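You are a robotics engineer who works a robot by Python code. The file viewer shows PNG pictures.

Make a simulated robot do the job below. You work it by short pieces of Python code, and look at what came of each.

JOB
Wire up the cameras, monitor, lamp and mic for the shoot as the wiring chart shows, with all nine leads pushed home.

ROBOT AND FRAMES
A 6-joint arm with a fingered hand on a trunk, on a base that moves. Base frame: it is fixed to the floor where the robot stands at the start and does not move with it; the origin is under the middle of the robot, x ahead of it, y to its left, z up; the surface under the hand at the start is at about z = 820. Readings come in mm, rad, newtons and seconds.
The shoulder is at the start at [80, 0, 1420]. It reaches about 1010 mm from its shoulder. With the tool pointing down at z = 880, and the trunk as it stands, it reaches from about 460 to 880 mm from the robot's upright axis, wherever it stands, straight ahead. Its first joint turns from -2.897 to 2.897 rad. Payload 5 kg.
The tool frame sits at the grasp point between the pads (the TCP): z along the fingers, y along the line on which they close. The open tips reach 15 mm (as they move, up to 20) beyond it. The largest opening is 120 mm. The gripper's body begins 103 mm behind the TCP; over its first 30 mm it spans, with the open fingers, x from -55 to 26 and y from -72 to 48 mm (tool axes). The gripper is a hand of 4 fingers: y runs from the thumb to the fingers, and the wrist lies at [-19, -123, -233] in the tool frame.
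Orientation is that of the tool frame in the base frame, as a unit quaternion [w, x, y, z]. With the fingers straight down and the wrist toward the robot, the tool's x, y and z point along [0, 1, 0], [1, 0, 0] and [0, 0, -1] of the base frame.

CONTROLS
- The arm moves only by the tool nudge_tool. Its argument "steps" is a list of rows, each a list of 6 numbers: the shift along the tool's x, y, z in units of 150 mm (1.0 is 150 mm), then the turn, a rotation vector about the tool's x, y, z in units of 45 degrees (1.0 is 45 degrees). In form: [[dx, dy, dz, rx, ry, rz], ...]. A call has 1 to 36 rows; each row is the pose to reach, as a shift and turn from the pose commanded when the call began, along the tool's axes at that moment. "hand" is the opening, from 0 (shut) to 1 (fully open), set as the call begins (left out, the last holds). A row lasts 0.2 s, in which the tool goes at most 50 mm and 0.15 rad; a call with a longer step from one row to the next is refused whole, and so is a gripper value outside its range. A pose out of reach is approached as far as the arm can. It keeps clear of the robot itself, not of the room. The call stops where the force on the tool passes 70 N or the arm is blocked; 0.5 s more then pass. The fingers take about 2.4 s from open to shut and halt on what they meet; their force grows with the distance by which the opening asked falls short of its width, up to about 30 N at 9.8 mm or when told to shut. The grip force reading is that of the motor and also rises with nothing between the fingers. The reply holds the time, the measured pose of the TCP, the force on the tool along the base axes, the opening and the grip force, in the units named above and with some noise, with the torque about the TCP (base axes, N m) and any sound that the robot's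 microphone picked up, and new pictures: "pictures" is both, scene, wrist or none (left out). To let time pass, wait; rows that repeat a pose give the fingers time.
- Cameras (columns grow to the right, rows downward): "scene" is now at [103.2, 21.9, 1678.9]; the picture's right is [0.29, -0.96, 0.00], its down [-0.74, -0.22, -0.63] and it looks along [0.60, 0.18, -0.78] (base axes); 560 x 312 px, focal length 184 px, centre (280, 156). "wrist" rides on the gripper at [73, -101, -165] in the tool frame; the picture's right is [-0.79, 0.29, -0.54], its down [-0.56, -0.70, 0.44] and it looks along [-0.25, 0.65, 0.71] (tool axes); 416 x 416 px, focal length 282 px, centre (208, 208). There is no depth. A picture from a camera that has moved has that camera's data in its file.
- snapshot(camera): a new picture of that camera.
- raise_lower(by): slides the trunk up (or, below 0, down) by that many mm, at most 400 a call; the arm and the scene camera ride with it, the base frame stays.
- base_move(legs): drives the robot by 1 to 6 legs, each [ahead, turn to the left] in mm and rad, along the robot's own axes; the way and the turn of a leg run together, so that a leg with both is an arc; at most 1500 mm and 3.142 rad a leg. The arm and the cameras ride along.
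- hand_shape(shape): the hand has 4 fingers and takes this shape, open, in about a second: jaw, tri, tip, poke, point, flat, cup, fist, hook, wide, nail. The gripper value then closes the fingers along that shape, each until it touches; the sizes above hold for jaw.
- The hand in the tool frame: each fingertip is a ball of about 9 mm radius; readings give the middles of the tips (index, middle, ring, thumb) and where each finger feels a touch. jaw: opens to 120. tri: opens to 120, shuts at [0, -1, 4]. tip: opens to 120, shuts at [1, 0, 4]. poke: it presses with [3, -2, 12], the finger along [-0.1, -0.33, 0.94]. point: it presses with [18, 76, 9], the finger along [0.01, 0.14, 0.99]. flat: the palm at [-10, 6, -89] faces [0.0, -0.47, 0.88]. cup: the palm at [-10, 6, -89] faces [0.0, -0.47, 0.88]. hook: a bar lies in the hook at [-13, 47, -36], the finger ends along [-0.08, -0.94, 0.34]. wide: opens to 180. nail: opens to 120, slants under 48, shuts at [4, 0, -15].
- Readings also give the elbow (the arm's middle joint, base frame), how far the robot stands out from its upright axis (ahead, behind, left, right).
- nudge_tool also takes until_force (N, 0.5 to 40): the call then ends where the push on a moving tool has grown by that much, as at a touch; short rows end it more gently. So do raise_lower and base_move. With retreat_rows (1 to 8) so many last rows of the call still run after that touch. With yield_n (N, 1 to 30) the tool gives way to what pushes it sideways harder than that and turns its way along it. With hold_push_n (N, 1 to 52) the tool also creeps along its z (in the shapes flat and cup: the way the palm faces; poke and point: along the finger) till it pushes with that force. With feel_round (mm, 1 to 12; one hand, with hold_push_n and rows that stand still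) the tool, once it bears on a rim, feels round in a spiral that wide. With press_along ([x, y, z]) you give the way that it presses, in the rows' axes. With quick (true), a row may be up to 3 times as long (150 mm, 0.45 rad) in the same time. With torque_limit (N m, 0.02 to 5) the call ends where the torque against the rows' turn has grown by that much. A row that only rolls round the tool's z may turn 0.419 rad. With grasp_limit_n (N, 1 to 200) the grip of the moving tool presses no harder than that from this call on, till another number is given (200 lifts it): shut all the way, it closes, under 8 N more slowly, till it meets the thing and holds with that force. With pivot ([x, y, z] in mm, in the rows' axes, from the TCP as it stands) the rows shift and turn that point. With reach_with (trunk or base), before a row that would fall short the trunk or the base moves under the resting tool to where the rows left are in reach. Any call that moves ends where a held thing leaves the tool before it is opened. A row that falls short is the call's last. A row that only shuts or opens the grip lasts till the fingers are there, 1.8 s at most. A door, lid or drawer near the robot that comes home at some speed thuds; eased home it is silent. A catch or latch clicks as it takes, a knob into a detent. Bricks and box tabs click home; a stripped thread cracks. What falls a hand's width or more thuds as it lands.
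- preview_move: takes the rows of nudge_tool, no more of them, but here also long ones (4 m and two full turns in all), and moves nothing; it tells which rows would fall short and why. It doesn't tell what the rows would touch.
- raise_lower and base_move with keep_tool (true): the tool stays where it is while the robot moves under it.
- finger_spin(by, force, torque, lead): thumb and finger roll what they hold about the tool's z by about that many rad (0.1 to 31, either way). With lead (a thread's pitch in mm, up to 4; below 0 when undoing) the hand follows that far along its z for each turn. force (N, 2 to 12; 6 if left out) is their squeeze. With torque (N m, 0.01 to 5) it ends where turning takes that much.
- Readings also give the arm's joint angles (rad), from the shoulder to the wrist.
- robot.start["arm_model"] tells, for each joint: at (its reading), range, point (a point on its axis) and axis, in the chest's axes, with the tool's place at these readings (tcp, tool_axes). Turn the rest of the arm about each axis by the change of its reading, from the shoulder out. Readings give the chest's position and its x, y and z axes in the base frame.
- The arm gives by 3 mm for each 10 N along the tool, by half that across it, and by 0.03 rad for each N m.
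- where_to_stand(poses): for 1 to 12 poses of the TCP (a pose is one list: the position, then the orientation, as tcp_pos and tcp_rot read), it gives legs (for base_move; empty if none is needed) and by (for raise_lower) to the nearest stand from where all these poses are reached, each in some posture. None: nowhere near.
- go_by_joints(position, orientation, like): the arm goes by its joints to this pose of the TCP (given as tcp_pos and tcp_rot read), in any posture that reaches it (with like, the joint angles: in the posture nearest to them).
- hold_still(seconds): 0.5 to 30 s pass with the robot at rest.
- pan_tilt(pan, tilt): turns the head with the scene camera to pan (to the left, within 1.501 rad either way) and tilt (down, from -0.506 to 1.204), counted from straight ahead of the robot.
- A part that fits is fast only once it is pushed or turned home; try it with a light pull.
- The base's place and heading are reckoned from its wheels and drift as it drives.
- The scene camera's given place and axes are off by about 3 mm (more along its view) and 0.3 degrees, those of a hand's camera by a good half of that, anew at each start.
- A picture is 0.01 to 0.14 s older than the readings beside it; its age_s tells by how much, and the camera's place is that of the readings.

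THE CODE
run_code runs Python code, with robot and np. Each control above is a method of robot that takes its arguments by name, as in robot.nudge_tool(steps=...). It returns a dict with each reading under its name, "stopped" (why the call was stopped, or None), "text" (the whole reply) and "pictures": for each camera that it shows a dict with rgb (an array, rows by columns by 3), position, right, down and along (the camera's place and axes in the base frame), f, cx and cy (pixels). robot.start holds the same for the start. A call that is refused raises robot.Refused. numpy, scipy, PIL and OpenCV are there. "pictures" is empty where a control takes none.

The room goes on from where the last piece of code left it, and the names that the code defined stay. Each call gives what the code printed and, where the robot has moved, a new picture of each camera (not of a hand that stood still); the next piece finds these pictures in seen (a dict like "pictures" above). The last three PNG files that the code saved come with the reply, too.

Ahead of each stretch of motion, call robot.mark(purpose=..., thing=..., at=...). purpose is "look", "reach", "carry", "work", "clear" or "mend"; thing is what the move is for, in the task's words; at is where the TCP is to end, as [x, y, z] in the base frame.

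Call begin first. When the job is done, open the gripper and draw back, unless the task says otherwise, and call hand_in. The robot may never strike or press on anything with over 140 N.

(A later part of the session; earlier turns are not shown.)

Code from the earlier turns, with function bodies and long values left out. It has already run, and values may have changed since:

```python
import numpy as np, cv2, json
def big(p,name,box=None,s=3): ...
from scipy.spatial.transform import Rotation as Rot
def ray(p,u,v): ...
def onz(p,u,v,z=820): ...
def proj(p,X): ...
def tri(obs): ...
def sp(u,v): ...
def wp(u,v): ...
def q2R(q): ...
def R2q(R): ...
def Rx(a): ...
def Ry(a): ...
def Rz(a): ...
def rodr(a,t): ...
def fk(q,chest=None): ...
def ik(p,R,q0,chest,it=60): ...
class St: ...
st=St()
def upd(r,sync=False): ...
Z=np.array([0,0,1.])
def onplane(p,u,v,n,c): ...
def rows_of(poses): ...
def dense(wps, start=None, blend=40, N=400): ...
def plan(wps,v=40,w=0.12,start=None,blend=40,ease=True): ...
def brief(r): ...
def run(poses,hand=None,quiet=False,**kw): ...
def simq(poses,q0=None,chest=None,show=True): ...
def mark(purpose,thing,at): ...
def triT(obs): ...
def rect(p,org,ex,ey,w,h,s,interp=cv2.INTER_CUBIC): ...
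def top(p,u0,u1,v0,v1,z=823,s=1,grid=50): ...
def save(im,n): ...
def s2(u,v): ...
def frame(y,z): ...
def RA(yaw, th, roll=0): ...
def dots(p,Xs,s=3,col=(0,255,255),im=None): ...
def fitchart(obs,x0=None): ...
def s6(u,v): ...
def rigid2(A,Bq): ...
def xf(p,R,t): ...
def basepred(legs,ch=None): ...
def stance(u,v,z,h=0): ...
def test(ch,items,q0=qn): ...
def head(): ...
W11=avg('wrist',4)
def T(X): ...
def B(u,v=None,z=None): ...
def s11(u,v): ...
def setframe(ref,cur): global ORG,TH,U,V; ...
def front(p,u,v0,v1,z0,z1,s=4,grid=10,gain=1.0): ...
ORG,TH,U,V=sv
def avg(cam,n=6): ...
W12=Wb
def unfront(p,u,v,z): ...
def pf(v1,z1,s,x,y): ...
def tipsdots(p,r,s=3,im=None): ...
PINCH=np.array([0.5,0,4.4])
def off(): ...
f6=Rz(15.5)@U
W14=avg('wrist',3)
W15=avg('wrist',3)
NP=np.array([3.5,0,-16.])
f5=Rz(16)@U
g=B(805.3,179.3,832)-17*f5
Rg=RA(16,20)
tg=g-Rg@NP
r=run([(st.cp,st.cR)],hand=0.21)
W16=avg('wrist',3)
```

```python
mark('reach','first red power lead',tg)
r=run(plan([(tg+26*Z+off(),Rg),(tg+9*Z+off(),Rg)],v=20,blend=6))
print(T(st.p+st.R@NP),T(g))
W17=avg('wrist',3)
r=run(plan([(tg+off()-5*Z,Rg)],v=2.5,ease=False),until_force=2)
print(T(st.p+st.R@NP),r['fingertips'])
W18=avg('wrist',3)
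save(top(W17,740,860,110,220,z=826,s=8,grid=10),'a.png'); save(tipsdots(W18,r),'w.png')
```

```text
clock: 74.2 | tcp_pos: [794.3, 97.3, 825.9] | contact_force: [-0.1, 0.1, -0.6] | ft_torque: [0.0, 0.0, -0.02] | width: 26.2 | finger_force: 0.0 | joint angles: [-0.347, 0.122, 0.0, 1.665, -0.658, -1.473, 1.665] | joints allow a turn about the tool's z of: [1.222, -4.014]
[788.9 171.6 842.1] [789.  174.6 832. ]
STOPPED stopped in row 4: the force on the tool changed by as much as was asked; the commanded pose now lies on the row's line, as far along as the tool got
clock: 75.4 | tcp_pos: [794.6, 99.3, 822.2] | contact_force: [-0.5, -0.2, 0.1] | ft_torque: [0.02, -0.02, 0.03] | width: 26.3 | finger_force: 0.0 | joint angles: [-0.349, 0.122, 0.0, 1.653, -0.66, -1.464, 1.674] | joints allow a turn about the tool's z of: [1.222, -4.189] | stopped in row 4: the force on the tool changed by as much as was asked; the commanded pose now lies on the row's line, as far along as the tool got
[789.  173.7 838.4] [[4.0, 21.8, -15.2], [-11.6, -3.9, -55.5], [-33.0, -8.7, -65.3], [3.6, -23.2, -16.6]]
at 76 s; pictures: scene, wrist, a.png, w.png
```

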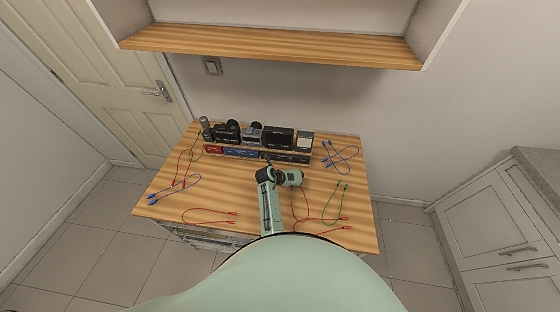

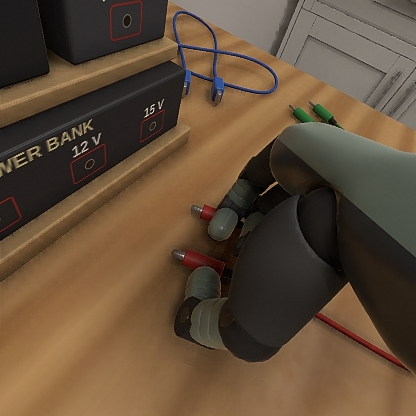

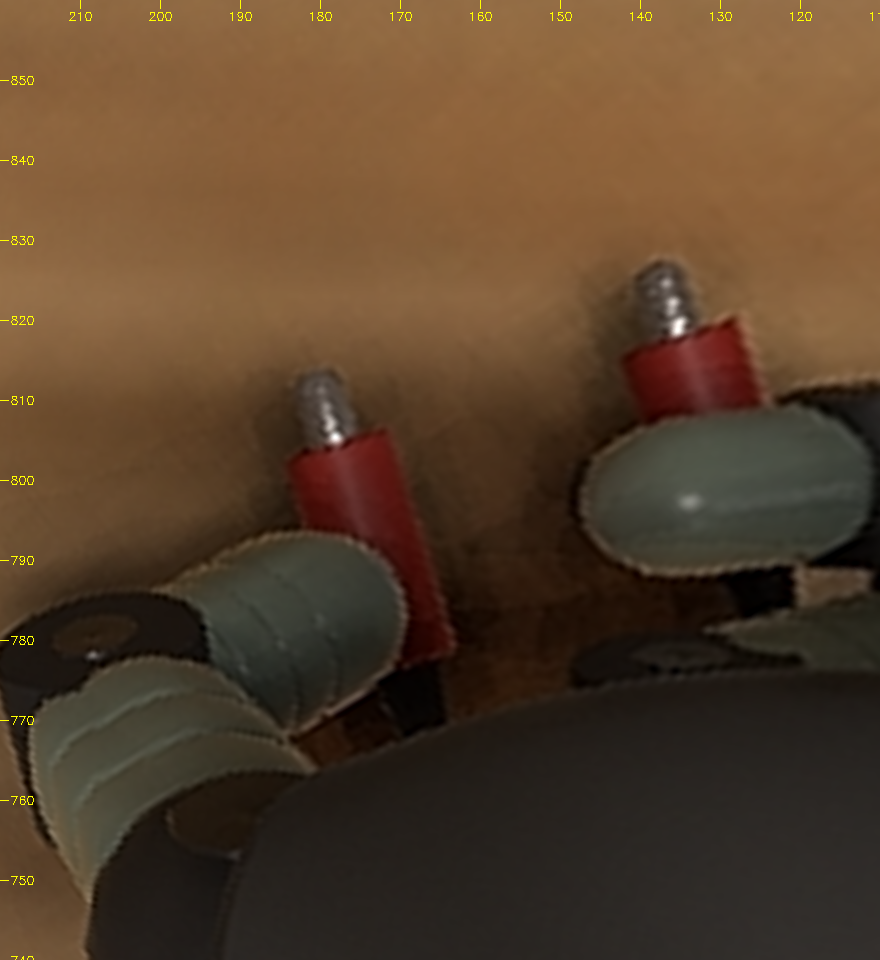

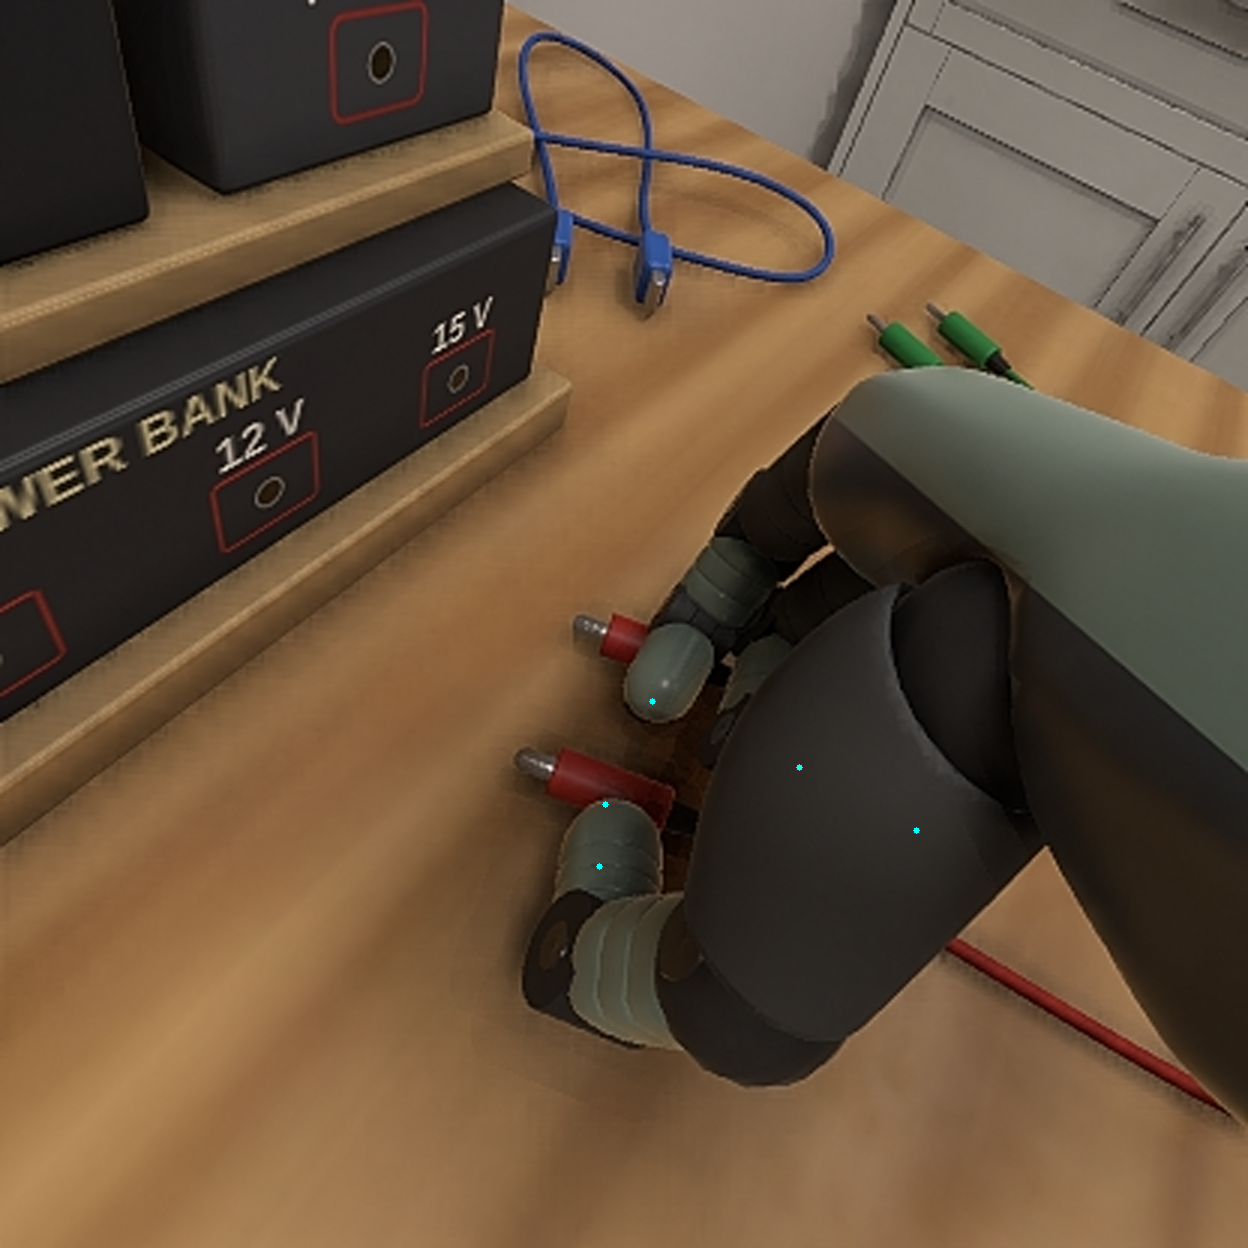

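```python
r=run(plan([(st.cp-9*Z,st.cR)],v=1.5,ease=False),until_force=3.5)
print(T(st.p+st.R@NP),r['fingertips'])
r=robot.hold_still(seconds=0.5); upd(r); brief(r)
W19=avg('wrist',3)
save(np.hstack([top(w,760,850,110,200,z=826,s=5,grid=10) for w in (W17,W18,W19)]),'a.png'); big(W19,'w.png',(150,160,290,320),7)
```

```text
STOPPED stopped in row 3: the force on the tool changed by as much as was asked; the commanded pose now lies on the row's line, as far along as the tool got
clock: 76.7 | tcp_pos: [794.7, 99.0, 822.2] | contact_force: [-0.1, 0.5, 2.0] | ft_torque: [-0.06, 0.0, 0.01] | width: 25.6 | finger_force: 0.0 | touch: [[-3.5, 41.8, -17.8], -, -, -] | joint angles: [-0.349, 0.124, 0.0, 1.651, -0.661, -1.464, 1.674] | joints allow a turn about the tool's z of: [1.222, -4.189] | stopped in row 3: the force on the tool changed by as much as was asked; the commanded pose now lies on the row's line, as far along as the tool got
[789.1 173.4 838.4] [[4.0, 21.8, -15.2], [-11.6, -3.9, -55.5], [-33.0, -8.7, -65.3], [3.6, -23.2, -16.6]]
clock: 77.2 | tcp_pos: [794.7, 99.0, 822.2] | contact_force: [0.5, -0.4, 1.2] | mean force: [0.62, -0.35, 1.87] | ft_torque: [-0.06, -0.04, 0.01] | width: 25.6 | finger_force: 0.0 | touch: [[-2.5, 41.1, -17.5], -, -, -] | joint angles: [-0.349, 0.124, 0.0, 1.651, -0.661, -1.464, 1.674]
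at 77 s; pictures: scene, wrist, a.png, w.png
```

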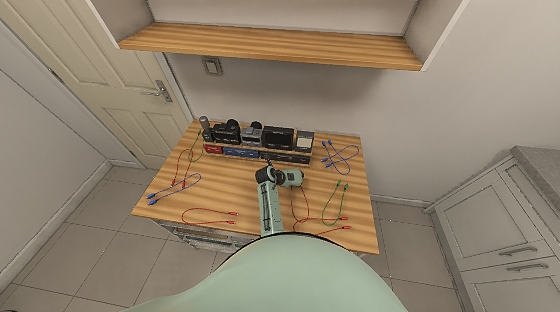

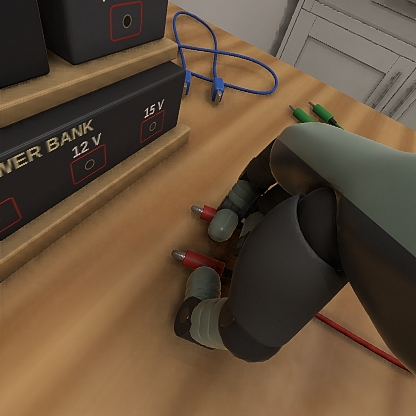

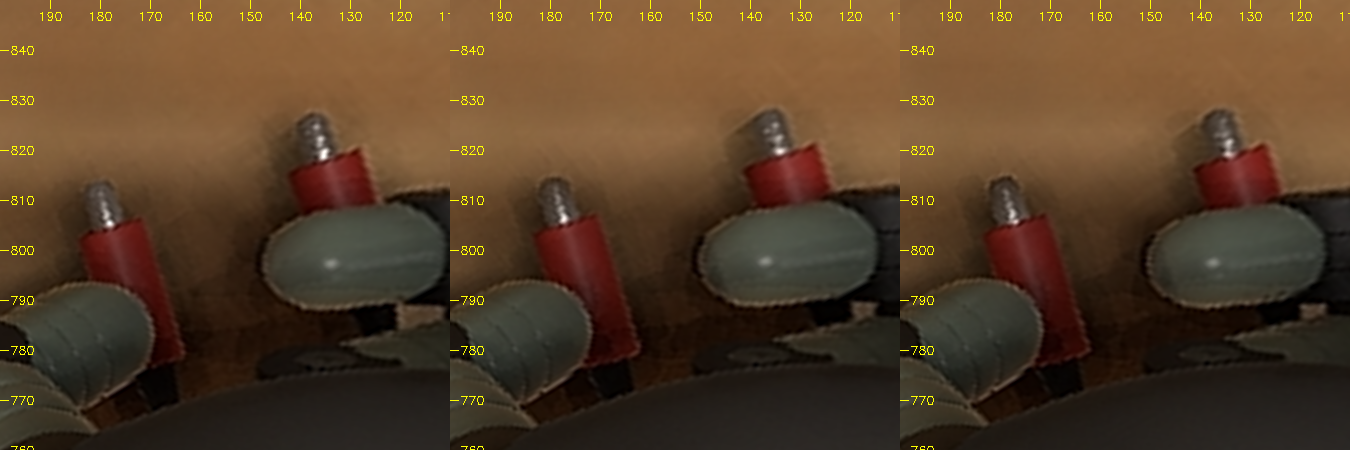

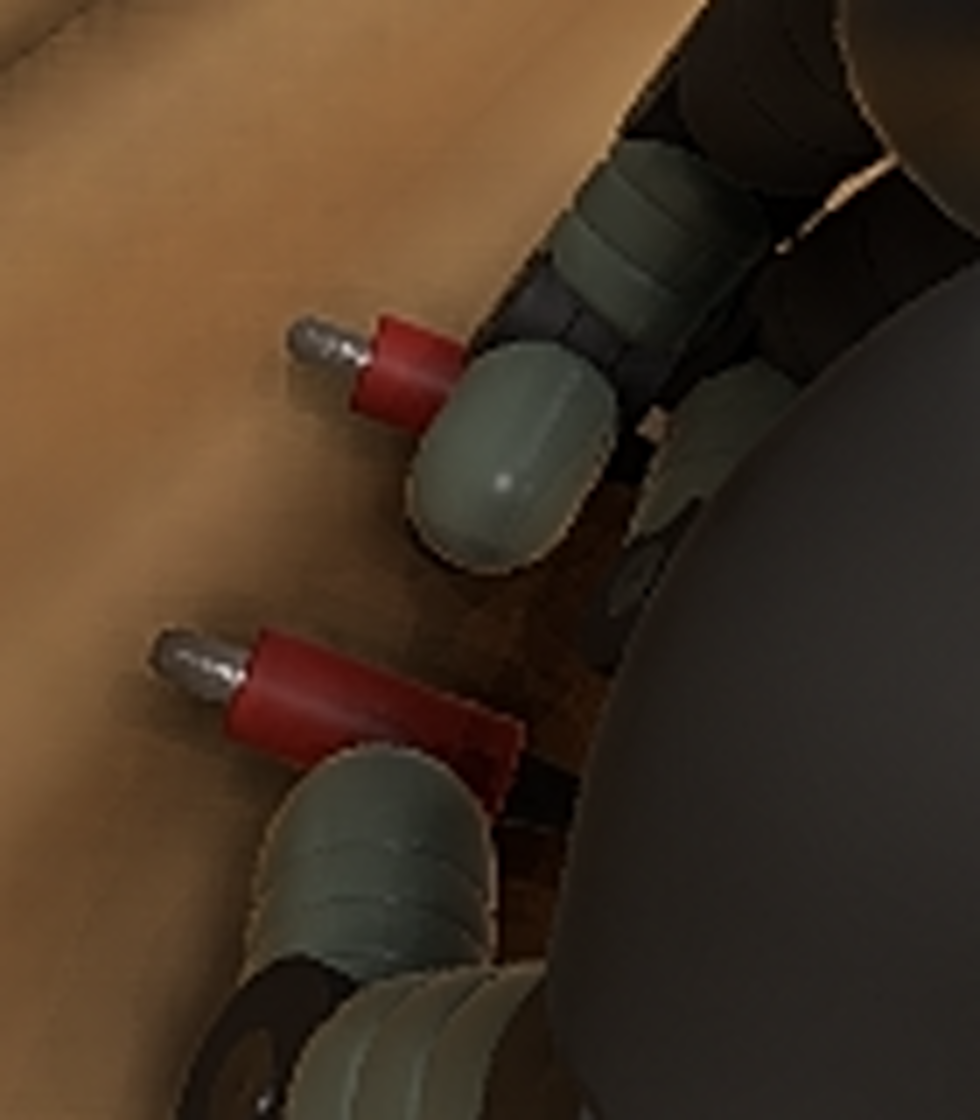

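```python
print('r5 tip',triT([(W16,*wp(455,969)),(W18,*wp(526,760)),(W14,*wp(443,972))]))
print('r6 tip',triT([(W16,*wp(519,811)),(W18,*wp(583,626))]))
print('r5 corner',triT([(W16,*wp(487,955)),(W18,*wp(564,749)),(W14,*wp(476,955))]))
print('r6 corner',triT([(W16,*wp(547,797)),(W18,*wp(614,615))]))
for k,o in dict(s15=((374,592),(459,378),(361,585),(333,653),(365,797)),s12=((187,753),(269,492),(166,749),(160,815),(262,931)),lamp=((218,358),(381,62),(197,342),(188,450),(251,689))).items():
    print(k,triT([(w,*wp(*x)) for w,x in zip((W16,W18,W14,W12,W11),o)]))
def camtool(p): return st.R.T@(p['position']-st.p), st.R.T@np.array([p['right'],p['down'],p['along']]).T
print(camtool(W19)[0],camtool(W19)[1].round(3).tolist())
print(T(st.p+st.R@[-3,41.5,-17.6]))
```

```text
r5 tip (array([810.3, 181.6, 829.6]), [[-0.9, 0.7], [0.4, 1.0], [0.5, -1.7]])
r6 tip (array([823.7, 139. , 828.7]), [[-0.3, -0.5], [0.2, 0.5]])
r5 corner (array([804.5, 176.1, 834.3]), [[-0.8, 0.4], [0.3, 0.8], [0.5, -1.2]])
r6 corner (array([818.5, 133.2, 832.6]), [[-0.4, -0.7], [0.3, 0.7]])
s15 (array([886.6, 118.9, 859.9]), [[-0.3, 0.5], [0.5, 1.9], [1.0, -1.8], [0.5, -0.8], [-1.4, 0.6]])
s12 (array([885.3, 183.1, 860.6]), [[-0.6, 0.6], [1.5, 2.1], [0.7, -1.7], [0.6, -1.0], [-1.4, 0.6]])
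lamp (array([911. , 123.9, 927.1]), [[-0.1, 0.8], [1.0, 2.5], [0.6, -2.1], [0.7, -0.4], [-1.6, 0.4]])
[  71.4 -100.6 -165.2] [[-0.79, -0.559, -0.252], [0.287, -0.7, 0.654], [-0.542, 0.444, 0.713]]
[794.2 131.6 837.9]
at 77 s; pictures: none, as the robot has not moved
```

```python
l5=np.cross(Z,f5)
r=run([(st.cp+2.5*l5+0.5*Z,Rg)],hand=0.16); print(r['fingertips'])
r=run(plan([(st.cp-9*Z,Rg)],v=1.5,ease=False),until_force=3.5)
print(T(st.p+st.R@NP),r['fingertips'])
def touches(r):
    t=r.get('touch')
    if t is None: return None
    return t
print(repr(r.get('touch')))
W20=avg('wrist',3); big(W20,'w.png',(150,160,290,320),7)
```

```text
clock: 77.8 | tcp_pos: [793.3, 102.6, 820.1] | contact_force: [-0.3, -0.5, 0.0] | ft_torque: [0.01, 0.02, -0.01] | width: 21.2 | finger_force: 0.0 | joint angles: [-0.353, 0.127, 0.0, 1.651, -0.653, -1.477, 1.669] | joints allow a turn about the tool's z of: [1.222, -4.189]
[[4.8, 15.4, -17.2], [-11.9, -4.2, -57.8], [-32.5, -7.8, -68.5], [3.4, -17.3, -17.7]]
STOPPED stopped in row 4: the force on the tool changed by as much as was asked; the commanded pose now lies on the row's line, as far along as the tool got
clock: 79.3 | tcp_pos: [793.6, 100.6, 820.3] | contact_force: [-0.3, 1.2, 2.1] | ft_torque: [-0.08, 0.03, 0.02] | width: 20.0 | finger_force: 0.1 | touch: [[-1.9, 42.6, -17.3], -, -, -] | joint angles: [-0.351, 0.126, 0.0, 1.649, -0.654, -1.473, 1.67] | joints allow a turn about the tool's z of: [1.222, -4.189] | stopped in row 4: the force on the tool changed by as much as was asked; the commanded pose now lies on the row's line, as far along as the tool got
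[788.  174.8 836.5] [[4.4, 18.9, -15.4], [-11.6, -4.9, -54.2], [-33.2, -7.4, -65.7], [3.2, -20.0, -16.8]]
[[-1.9, 42.6, -17.3], None, None, None]
at 79 s; pictures: scene, wrist, w.png
```

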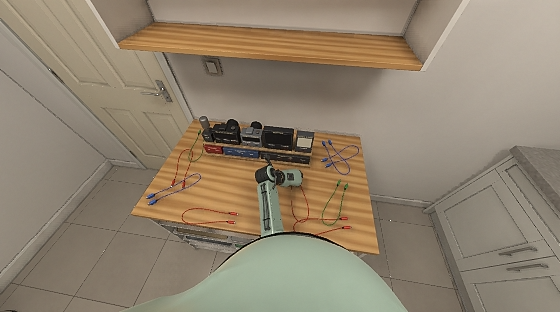

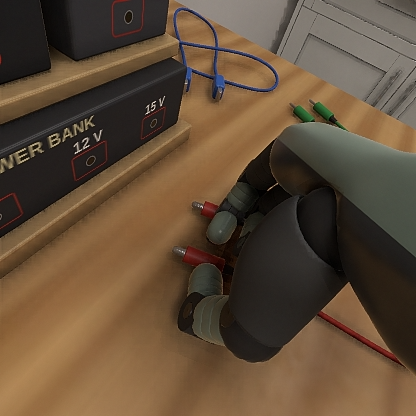

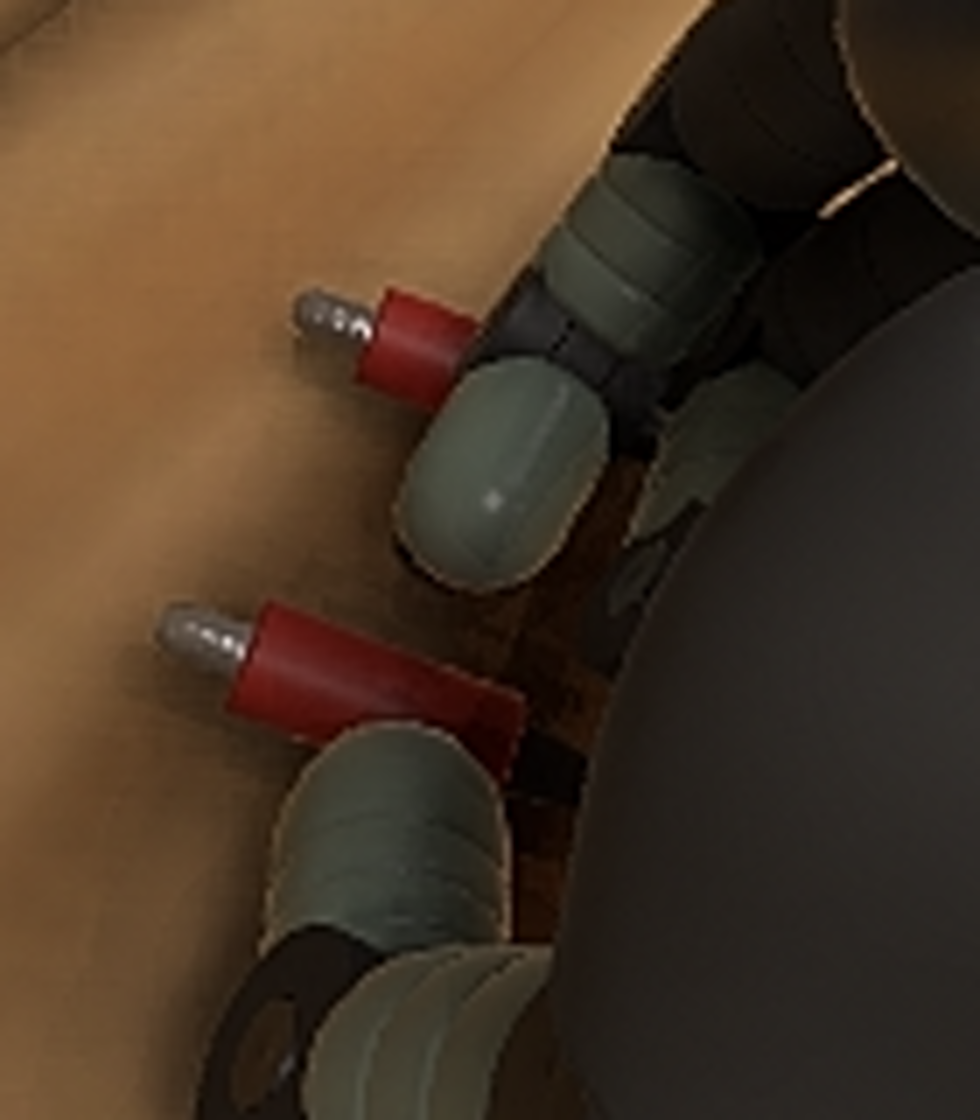

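```python
mark('mend','first red power lead',tg)
r=run([(st.cp-1*Z,Rg)],hand=0.37); print(r['fingertips'])
r=run([(st.cp,Rg)],hand=0.18); print(r['fingertips'])
r=run(plan([(st.cp-9*Z,Rg)],v=1.5,ease=False),until_force=3.5)
def tw(r): return [None if t is None else T(st.p+st.R@np.array(t)).round(1).tolist() for t in (r.get('touch') or [])]
print(T(st.p+st.R@NP),r['fingertips'],tw(r))
W21=avg('wrist',3); big(W21,'w.png',(150,160,290,320),7)
```

```text
clock: 80.0 | tcp_pos: [792.3, 101.1, 819.6] | contact_force: [-0.6, 0.1, 1.9] | ft_torque: [-0.06, 0.01, 0.0] | width: 43.3 | finger_force: 0.2 | touch: [[-1.2, 49.7, -11.9], -, -, -] | joint angles: [-0.353, 0.12, 0.0, 1.649, -0.66, -1.463, 1.679] | joints allow a turn about the tool's z of: [1.396, -4.189]
[[2.7, 33.9, -14.8], [-11.6, -4.9, -54.2], [-33.2, -7.4, -65.7], [1.8, -30.7, -14.7]]
clock: 81.5 | tcp_pos: [792.5, 101.2, 819.3] | contact_force: [0.3, -0.6, 0.4] | mean force: [-0.44, -0.01, 0.36] | ft_torque: [-0.02, -0.01, -0.02] | width: 22.1 | finger_force: 0.1 | joint angles: [-0.353, 0.122, 0.0, 1.649, -0.658, -1.463, 1.679] | joints allow a turn about the tool's z of: [1.396, -4.189]
[[4.0, 18.8, -15.2], [-11.2, -5.3, -56.1], [-33.2, -7.4, -65.7], [2.9, -20.0, -16.9]]
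STOPPED stopped in row 7: the force on the tool changed by as much as was asked; the commanded pose now lies on the row's line, as far along as the tool got
clock: 83.5 | tcp_pos: [793.6, 101.9, 814.5] | contact_force: [-0.3, -0.6, 2.1] | ft_torque: [0.03, 0.02, -0.02] | width: 22.2 | finger_force: 0.0 | touch: [-, -, -, [-2.1, -14.4, -6.7]] | joint angles: [-0.351, 0.12, 0.0, 1.635, -0.658, -1.45, 1.688] | joints allow a turn about the tool's z of: [1.571, -4.189] | stopped in row 7: the force on the tool changed by as much as was asked; the commanded pose now lies on the row's line, as far along as the tool got
[787.7 176.1 830.7] [[4.3, 19.7, -15.1], [-11.2, -5.3, -56.1], [-33.2, -7.4, -65.7], [3.0, -21.4, -16.3]] [None, None, None, [781.8, 189.4, 820.1]]
at 83 s; pictures: scene, wrist, w.png
```

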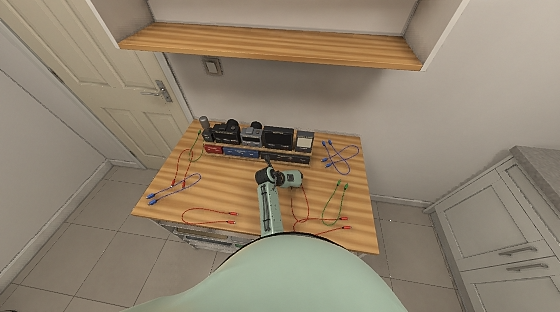

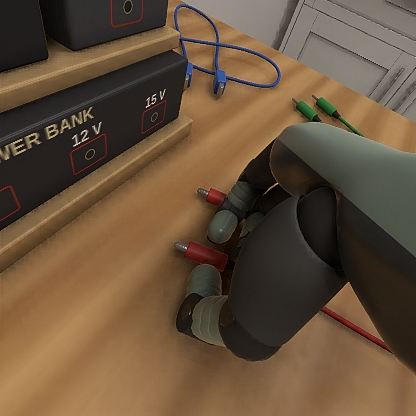

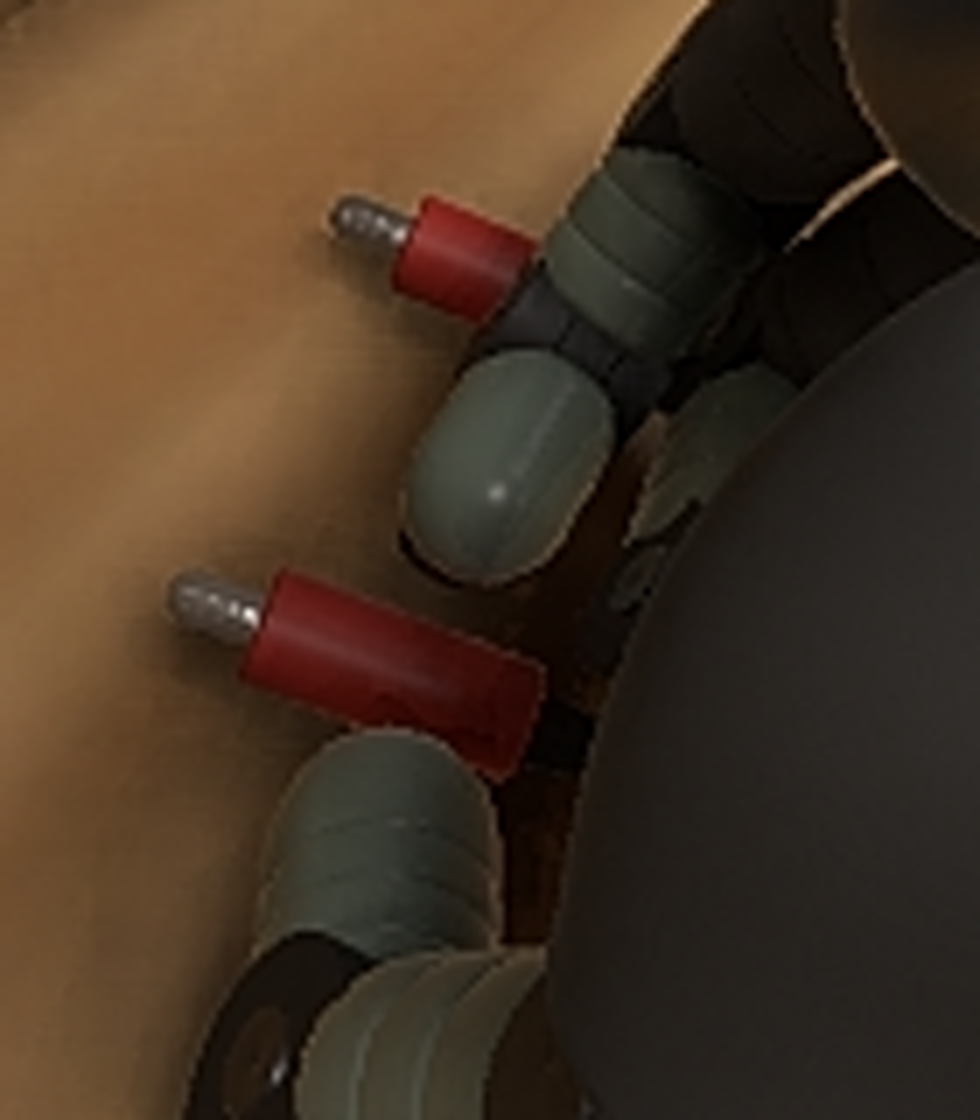

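```python
mark('reach','first red power lead',st.p)
def ax(d): return [float(x) for x in st.cR.T@np.array(d,float)]
r=run([(st.cp,st.cR)],hand=0.0,grasp_limit_n=5,hold_push_n=3,press_along=ax(-Z))
print(T(st.p+st.R@NP),r['fingertips'],tw(r))
W22=avg('wrist',3); big(W22,'w.png',(150,160,290,320),7)
```

```text
clock: 85.4 | tcp_pos: [793.3, 100.6, 814.2] | contact_force: [0.8, 0.1, 2.8] | ft_torque: [0.01, -0.04, -0.01] | width: 5.6 | finger_force: 5.3 | touch: [[3.5, 4.3, -13.5], -, -, [1.8, -7.2, -12.4]] | joint angles: [-0.353, 0.12, 0.0, 1.634, -0.658, -1.449, 1.689] | joints allow a turn about the tool's z of: [1.571, -4.189]
[787.6 174.8 830.4] [[6.4, 10.1, -15.3], [-11.0, -4.4, -65.6], [-33.1, -7.3, -73.7], [2.9, -15.1, -16.8]] [[789.6, 170.9, 828.1], None, None, [785.2, 181.6, 826.5]]
at 85 s; pictures: scene, wrist, w.png
```

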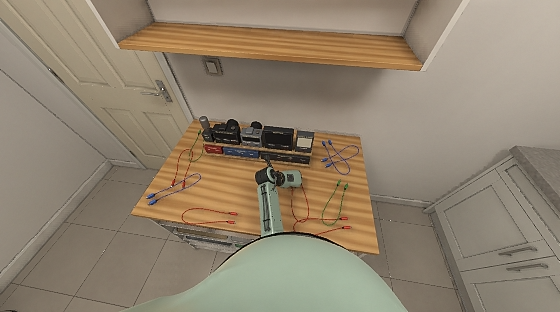

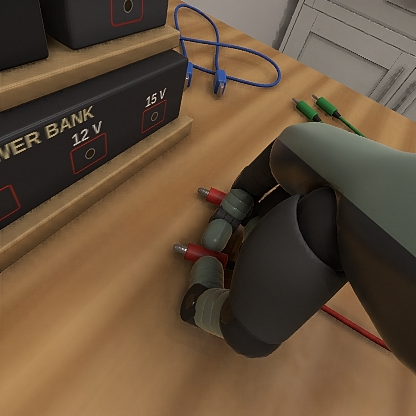

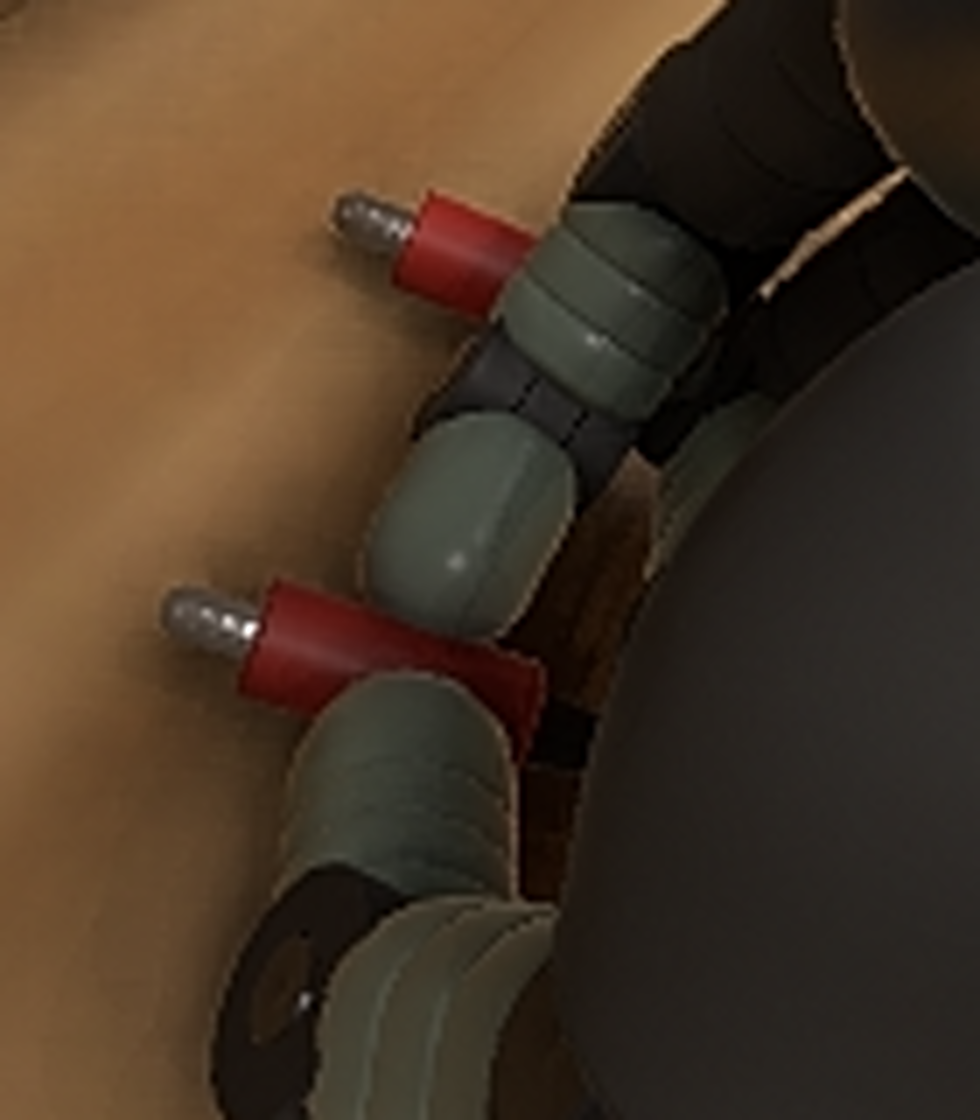

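```python
mark('carry','red power lead to POWER BANK 12 V',B(868,183,842))
r=run([(st.cp+8*Z,st.cR),(st.cp+16*Z,st.cR)],hand=0.0,grasp_limit_n=18)
print(r['fingertips'])
pin=B(825,183,860); R0=RA(1,20)
r=run(plan([(pin-R0@NP+off(),R0)],v=15,w=0.08))
print(r['fingertips'])
W23=avg('wrist',3); big(W23,'w.png',(60,120,290,320),5); save(front(W23,886,90,280,830,900,s=6,gain=1.6),'b.png')
```

```text
clock: 86.3 | tcp_pos: [793.5, 100.4, 828.2] | contact_force: [0.6, 1.0, -0.7] | ft_torque: [-0.01, -0.01, 0.0] | width: 4.5 | finger_force: 8.0 | touch: [[3.6, 2.6, -13.5], -, -, [3.5, -8.1, -13.9]] | joint angles: [-0.349, 0.122, 0.0, 1.676, -0.654, -1.482, 1.662] | joints allow a turn about the tool's z of: [1.222, -4.014]
[[4.7, 9.7, -14.2], [-10.3, -3.3, -68.5], [-32.4, -4.9, -77.2], [2.9, -15.1, -16.8]]
clock: 87.7 | tcp_pos: [830.9, 105.1, 844.3] | contact_force: [-1.2, -0.5, -0.5] | ft_torque: [0.02, 0.02, 0.02] | width: 4.5 | finger_force: 8.2 | touch: [[3.8, 3.1, -13.5], -, -, [3.2, -7.8, -14.2]] | joint angles: [-0.384, 0.314, 0.0, 1.461, -0.717, -1.656, 1.894] | joints allow a turn about the tool's z of: [1.222, -4.538]
[[4.7, 9.7, -14.2], [-10.3, -3.3, -68.5], [-32.8, -5.2, -78.0], [2.9, -15.1, -16.8]]
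at 88 s; pictures: scene, wrist, w.png, b.png
```

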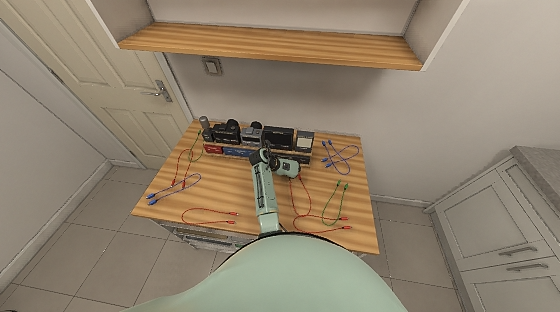

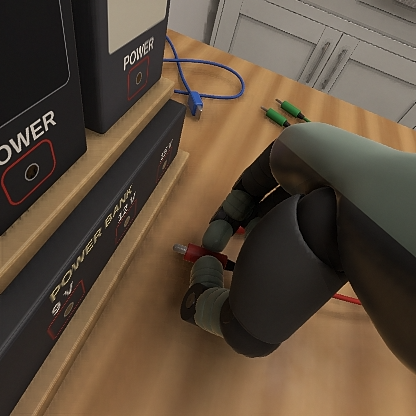

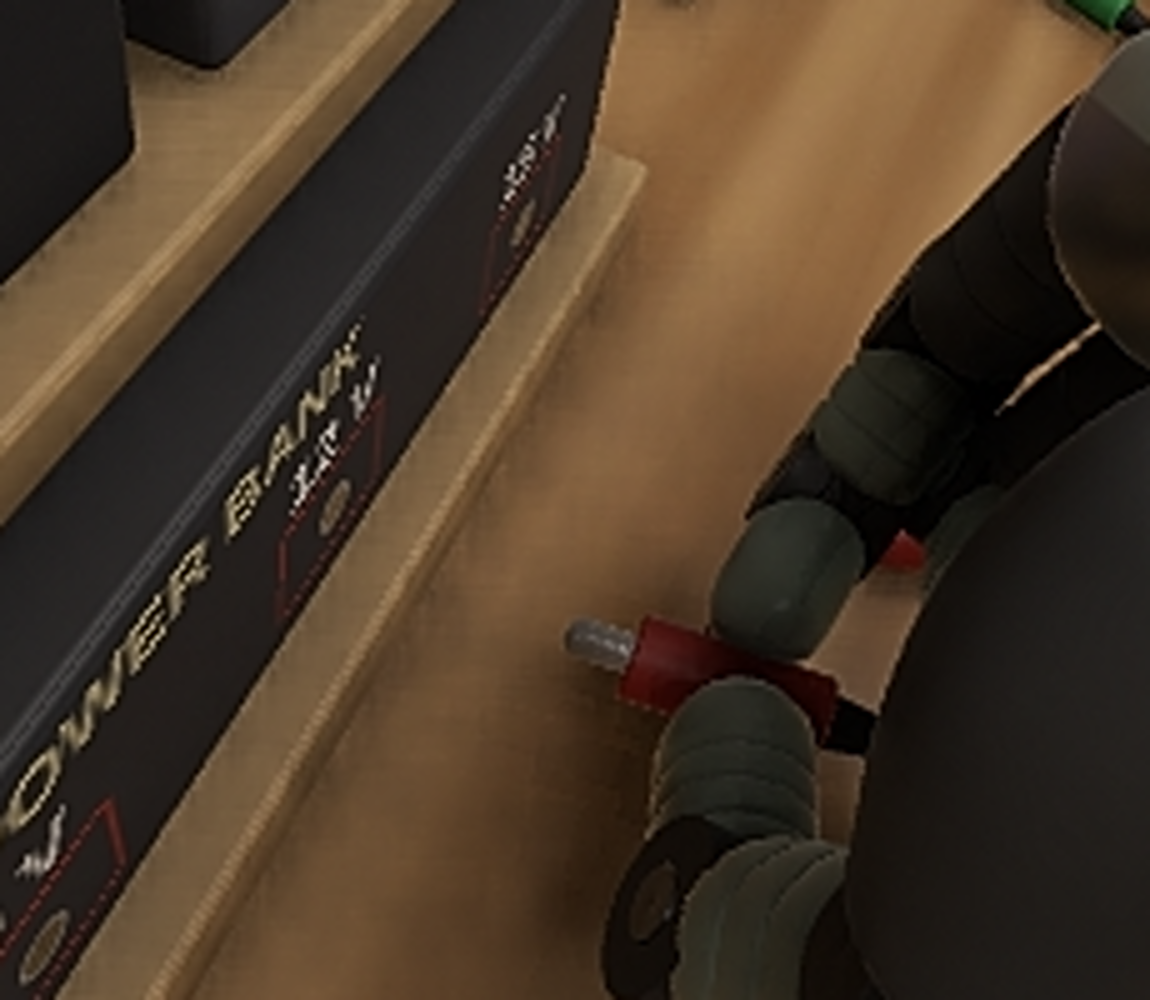

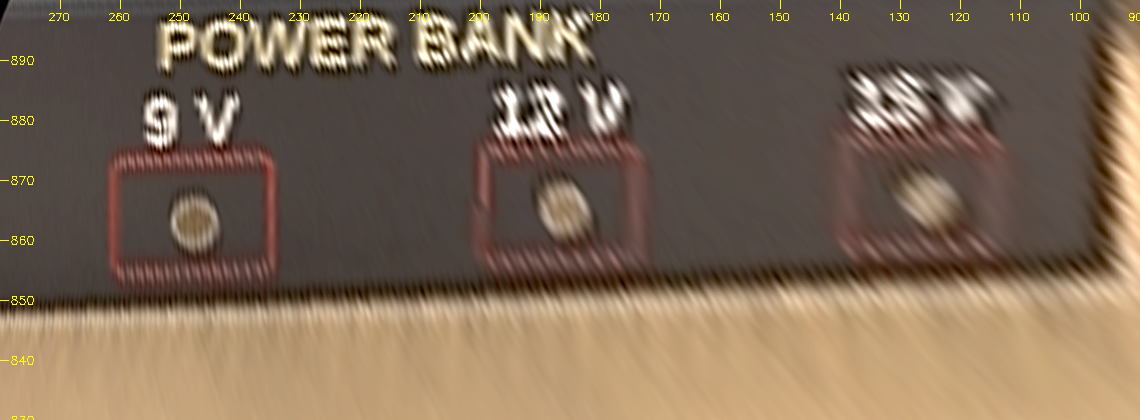

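```python
SOCK={'15V':[887,118.5,859,'r'],'12V':[885.5,183,859,'r'],'9V':[884,247.5,859,'r'],'5V':[882.5,312,859,'r'],'lamp':[912,123,926,'r'],'monP':[910,213,926,'r']}
def patch(p,c,n=None,s=5,hw=24,hh=19):
    n=U if n is None else n; l=np.cross(Z,n)
    return rect(p,c+hw*l+hh*Z,-l,-Z,2*hw,2*hh,s)
def chan(im,col):
    f=im.astype(np.float32); R,G,Bc=f[...,0],f[...,1],f[...,2]
    return {'r':R-(G+Bc)/2,'b':Bc-(R+G)/2,'g':G-(R+Bc)/2}[col]
FW,FH=13.7,9.6
def frametpl(s=5,hw=17,hh=12.5,fw=None,fh=None,rad=2.5):
    fw=fw or FW; fh=fh or FH
    gx,gy=np.meshgrid((np.arange(int(2*hw*s))+.5)/s-hw,(np.arange(int(2*hh*s))+.5)/s-hh)
    qx=np.abs(gx)-fw+rad; qy=np.abs(gy)-fh+rad
    d=np.hypot(np.maximum(qx,0),np.maximum(qy,0))+np.minimum(np.maximum(qx,qy),0)-rad
    return np.exp(-d**2/(2*0.9**2)).astype(np.float32)
def peak(m):
    y,x=np.unravel_index(np.argmax(m),m.shape); dx=dy=0
    if 0<x<m.shape[1]-1: dx=0.5*(m[y,x-1]-m[y,x+1])/(m[y,x-1]-2*m[y,x]+m[y,x+1])
    if 0<y<m.shape[0]-1: dy=0.5*(m[y-1,x]-m[y+1,x])/(m[y-1,x]-2*m[y,x]+m[y+1,x])
    return x+dx,y+dy,m[y,x]
def findsock(p,name,hw=27,hh=24,s=5):
    c=B(*SOCK[name][:3]); uv=proj(p,c)
    if not(15<uv[0]<401 and 15<uv[1]<401) or (c-p['position'])@p['along']<30: return None
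    im=patch(p,c,s=s,hw=hw,hh=hh); t=frametpl(s)
    m=cv2.matchTemplate(chan(im,SOCK[name][3]),t,cv2.TM_CCOEFF_NORMED); x,y,sc=peak(m)
    x+=t.shape[1]/2;y+=t.shape[0]/2
    X=c+(hw-x/s)*V+(hh-y/s)*Z
    im=(255*np.clip(im/255.*1.6,0,1)**0.8).astype(np.uint8); cv2.drawMarker(im,(int(x),int(y)),(0,255,255),0,8,1); cv2.putText(im,f'{name} {sc:.2f}',(2,12),0,0.45,(255,255,0),1)
    return proj(p,X),sc,im
def tile(ims,n=6):
    h=max(i.shape[0] for i in ims);w=max(i.shape[1] for i in ims); out=np.zeros((h*((len(ims)+n-1)//n),w*min(n,len(ims)),3),np.uint8)
    for k,i in enumerate(ims): out[(k//n)*h:(k//n)*h+i.shape[0],(k%n)*w:(k%n)*w+i.shape[1]]=i
    return out
PICS=[W11,W12,W14,W15,W16,W17,W18,W21,W23]
OBS=[];ims=[]
for i,p in enumerate(PICS):
    for k in SOCK:
        o=findsock(p,k)
        if o is not None:
            ims.append(o[2])
            if o[1]>0.5: OBS.append((i,k,o[0]))
save(tile(ims),'a.png')
for k in SOCK:
    ob=[(PICS[i],*uv) for i,kk,uv in OBS if kk==k]
    if len(ob)>1: print(k,[i for i,kk,uv in OBS if kk==k],triT(ob))
```

```text
15V [0, 1, 2, 3, 4, 5, 6, 7] (array([887.3, 118.8, 859.5]), [[-1.6, -0.0], [0.2, -0.8], [0.7, -1.5], [0.1, -0.2], [-0.7, 0.3], [0.2, 1.1], [0.2, 1.8], [1.2, 0.4]])
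12V [0, 1, 2, 3, 4, 5, 6, 7, 8] (array([887.2, 182.6, 858.8]), [[-1.6, -0.4], [0.2, -1.2], [0.5, -1.6], [0.3, -0.5], [-1.0, 0.4], [0.3, 1.1], [-0.0, 2.1], [1.3, 0.3], [0.7, 1.1]])
9V [0, 8] (array([889. , 245.4, 852.9]), [[-0.0, -0.4], [0.0, 0.7]])
lamp [0, 1, 2, 3, 4, 5, 6, 8] (array([912.4, 123.2, 926.4]), [[-1.9, -0.2], [0.4, -1.0], [0.5, -2.2], [0.3, -0.1], [-0.9, 0.1], [0.3, 1.8], [0.3, 2.3], [1.3, 1.4]])
monP [0, 8] (array([913.7, 218.8, 923.3]), [[-0.7, -1.0], [1.5, 2.4]])
at 88 s; pictures: a.png
```

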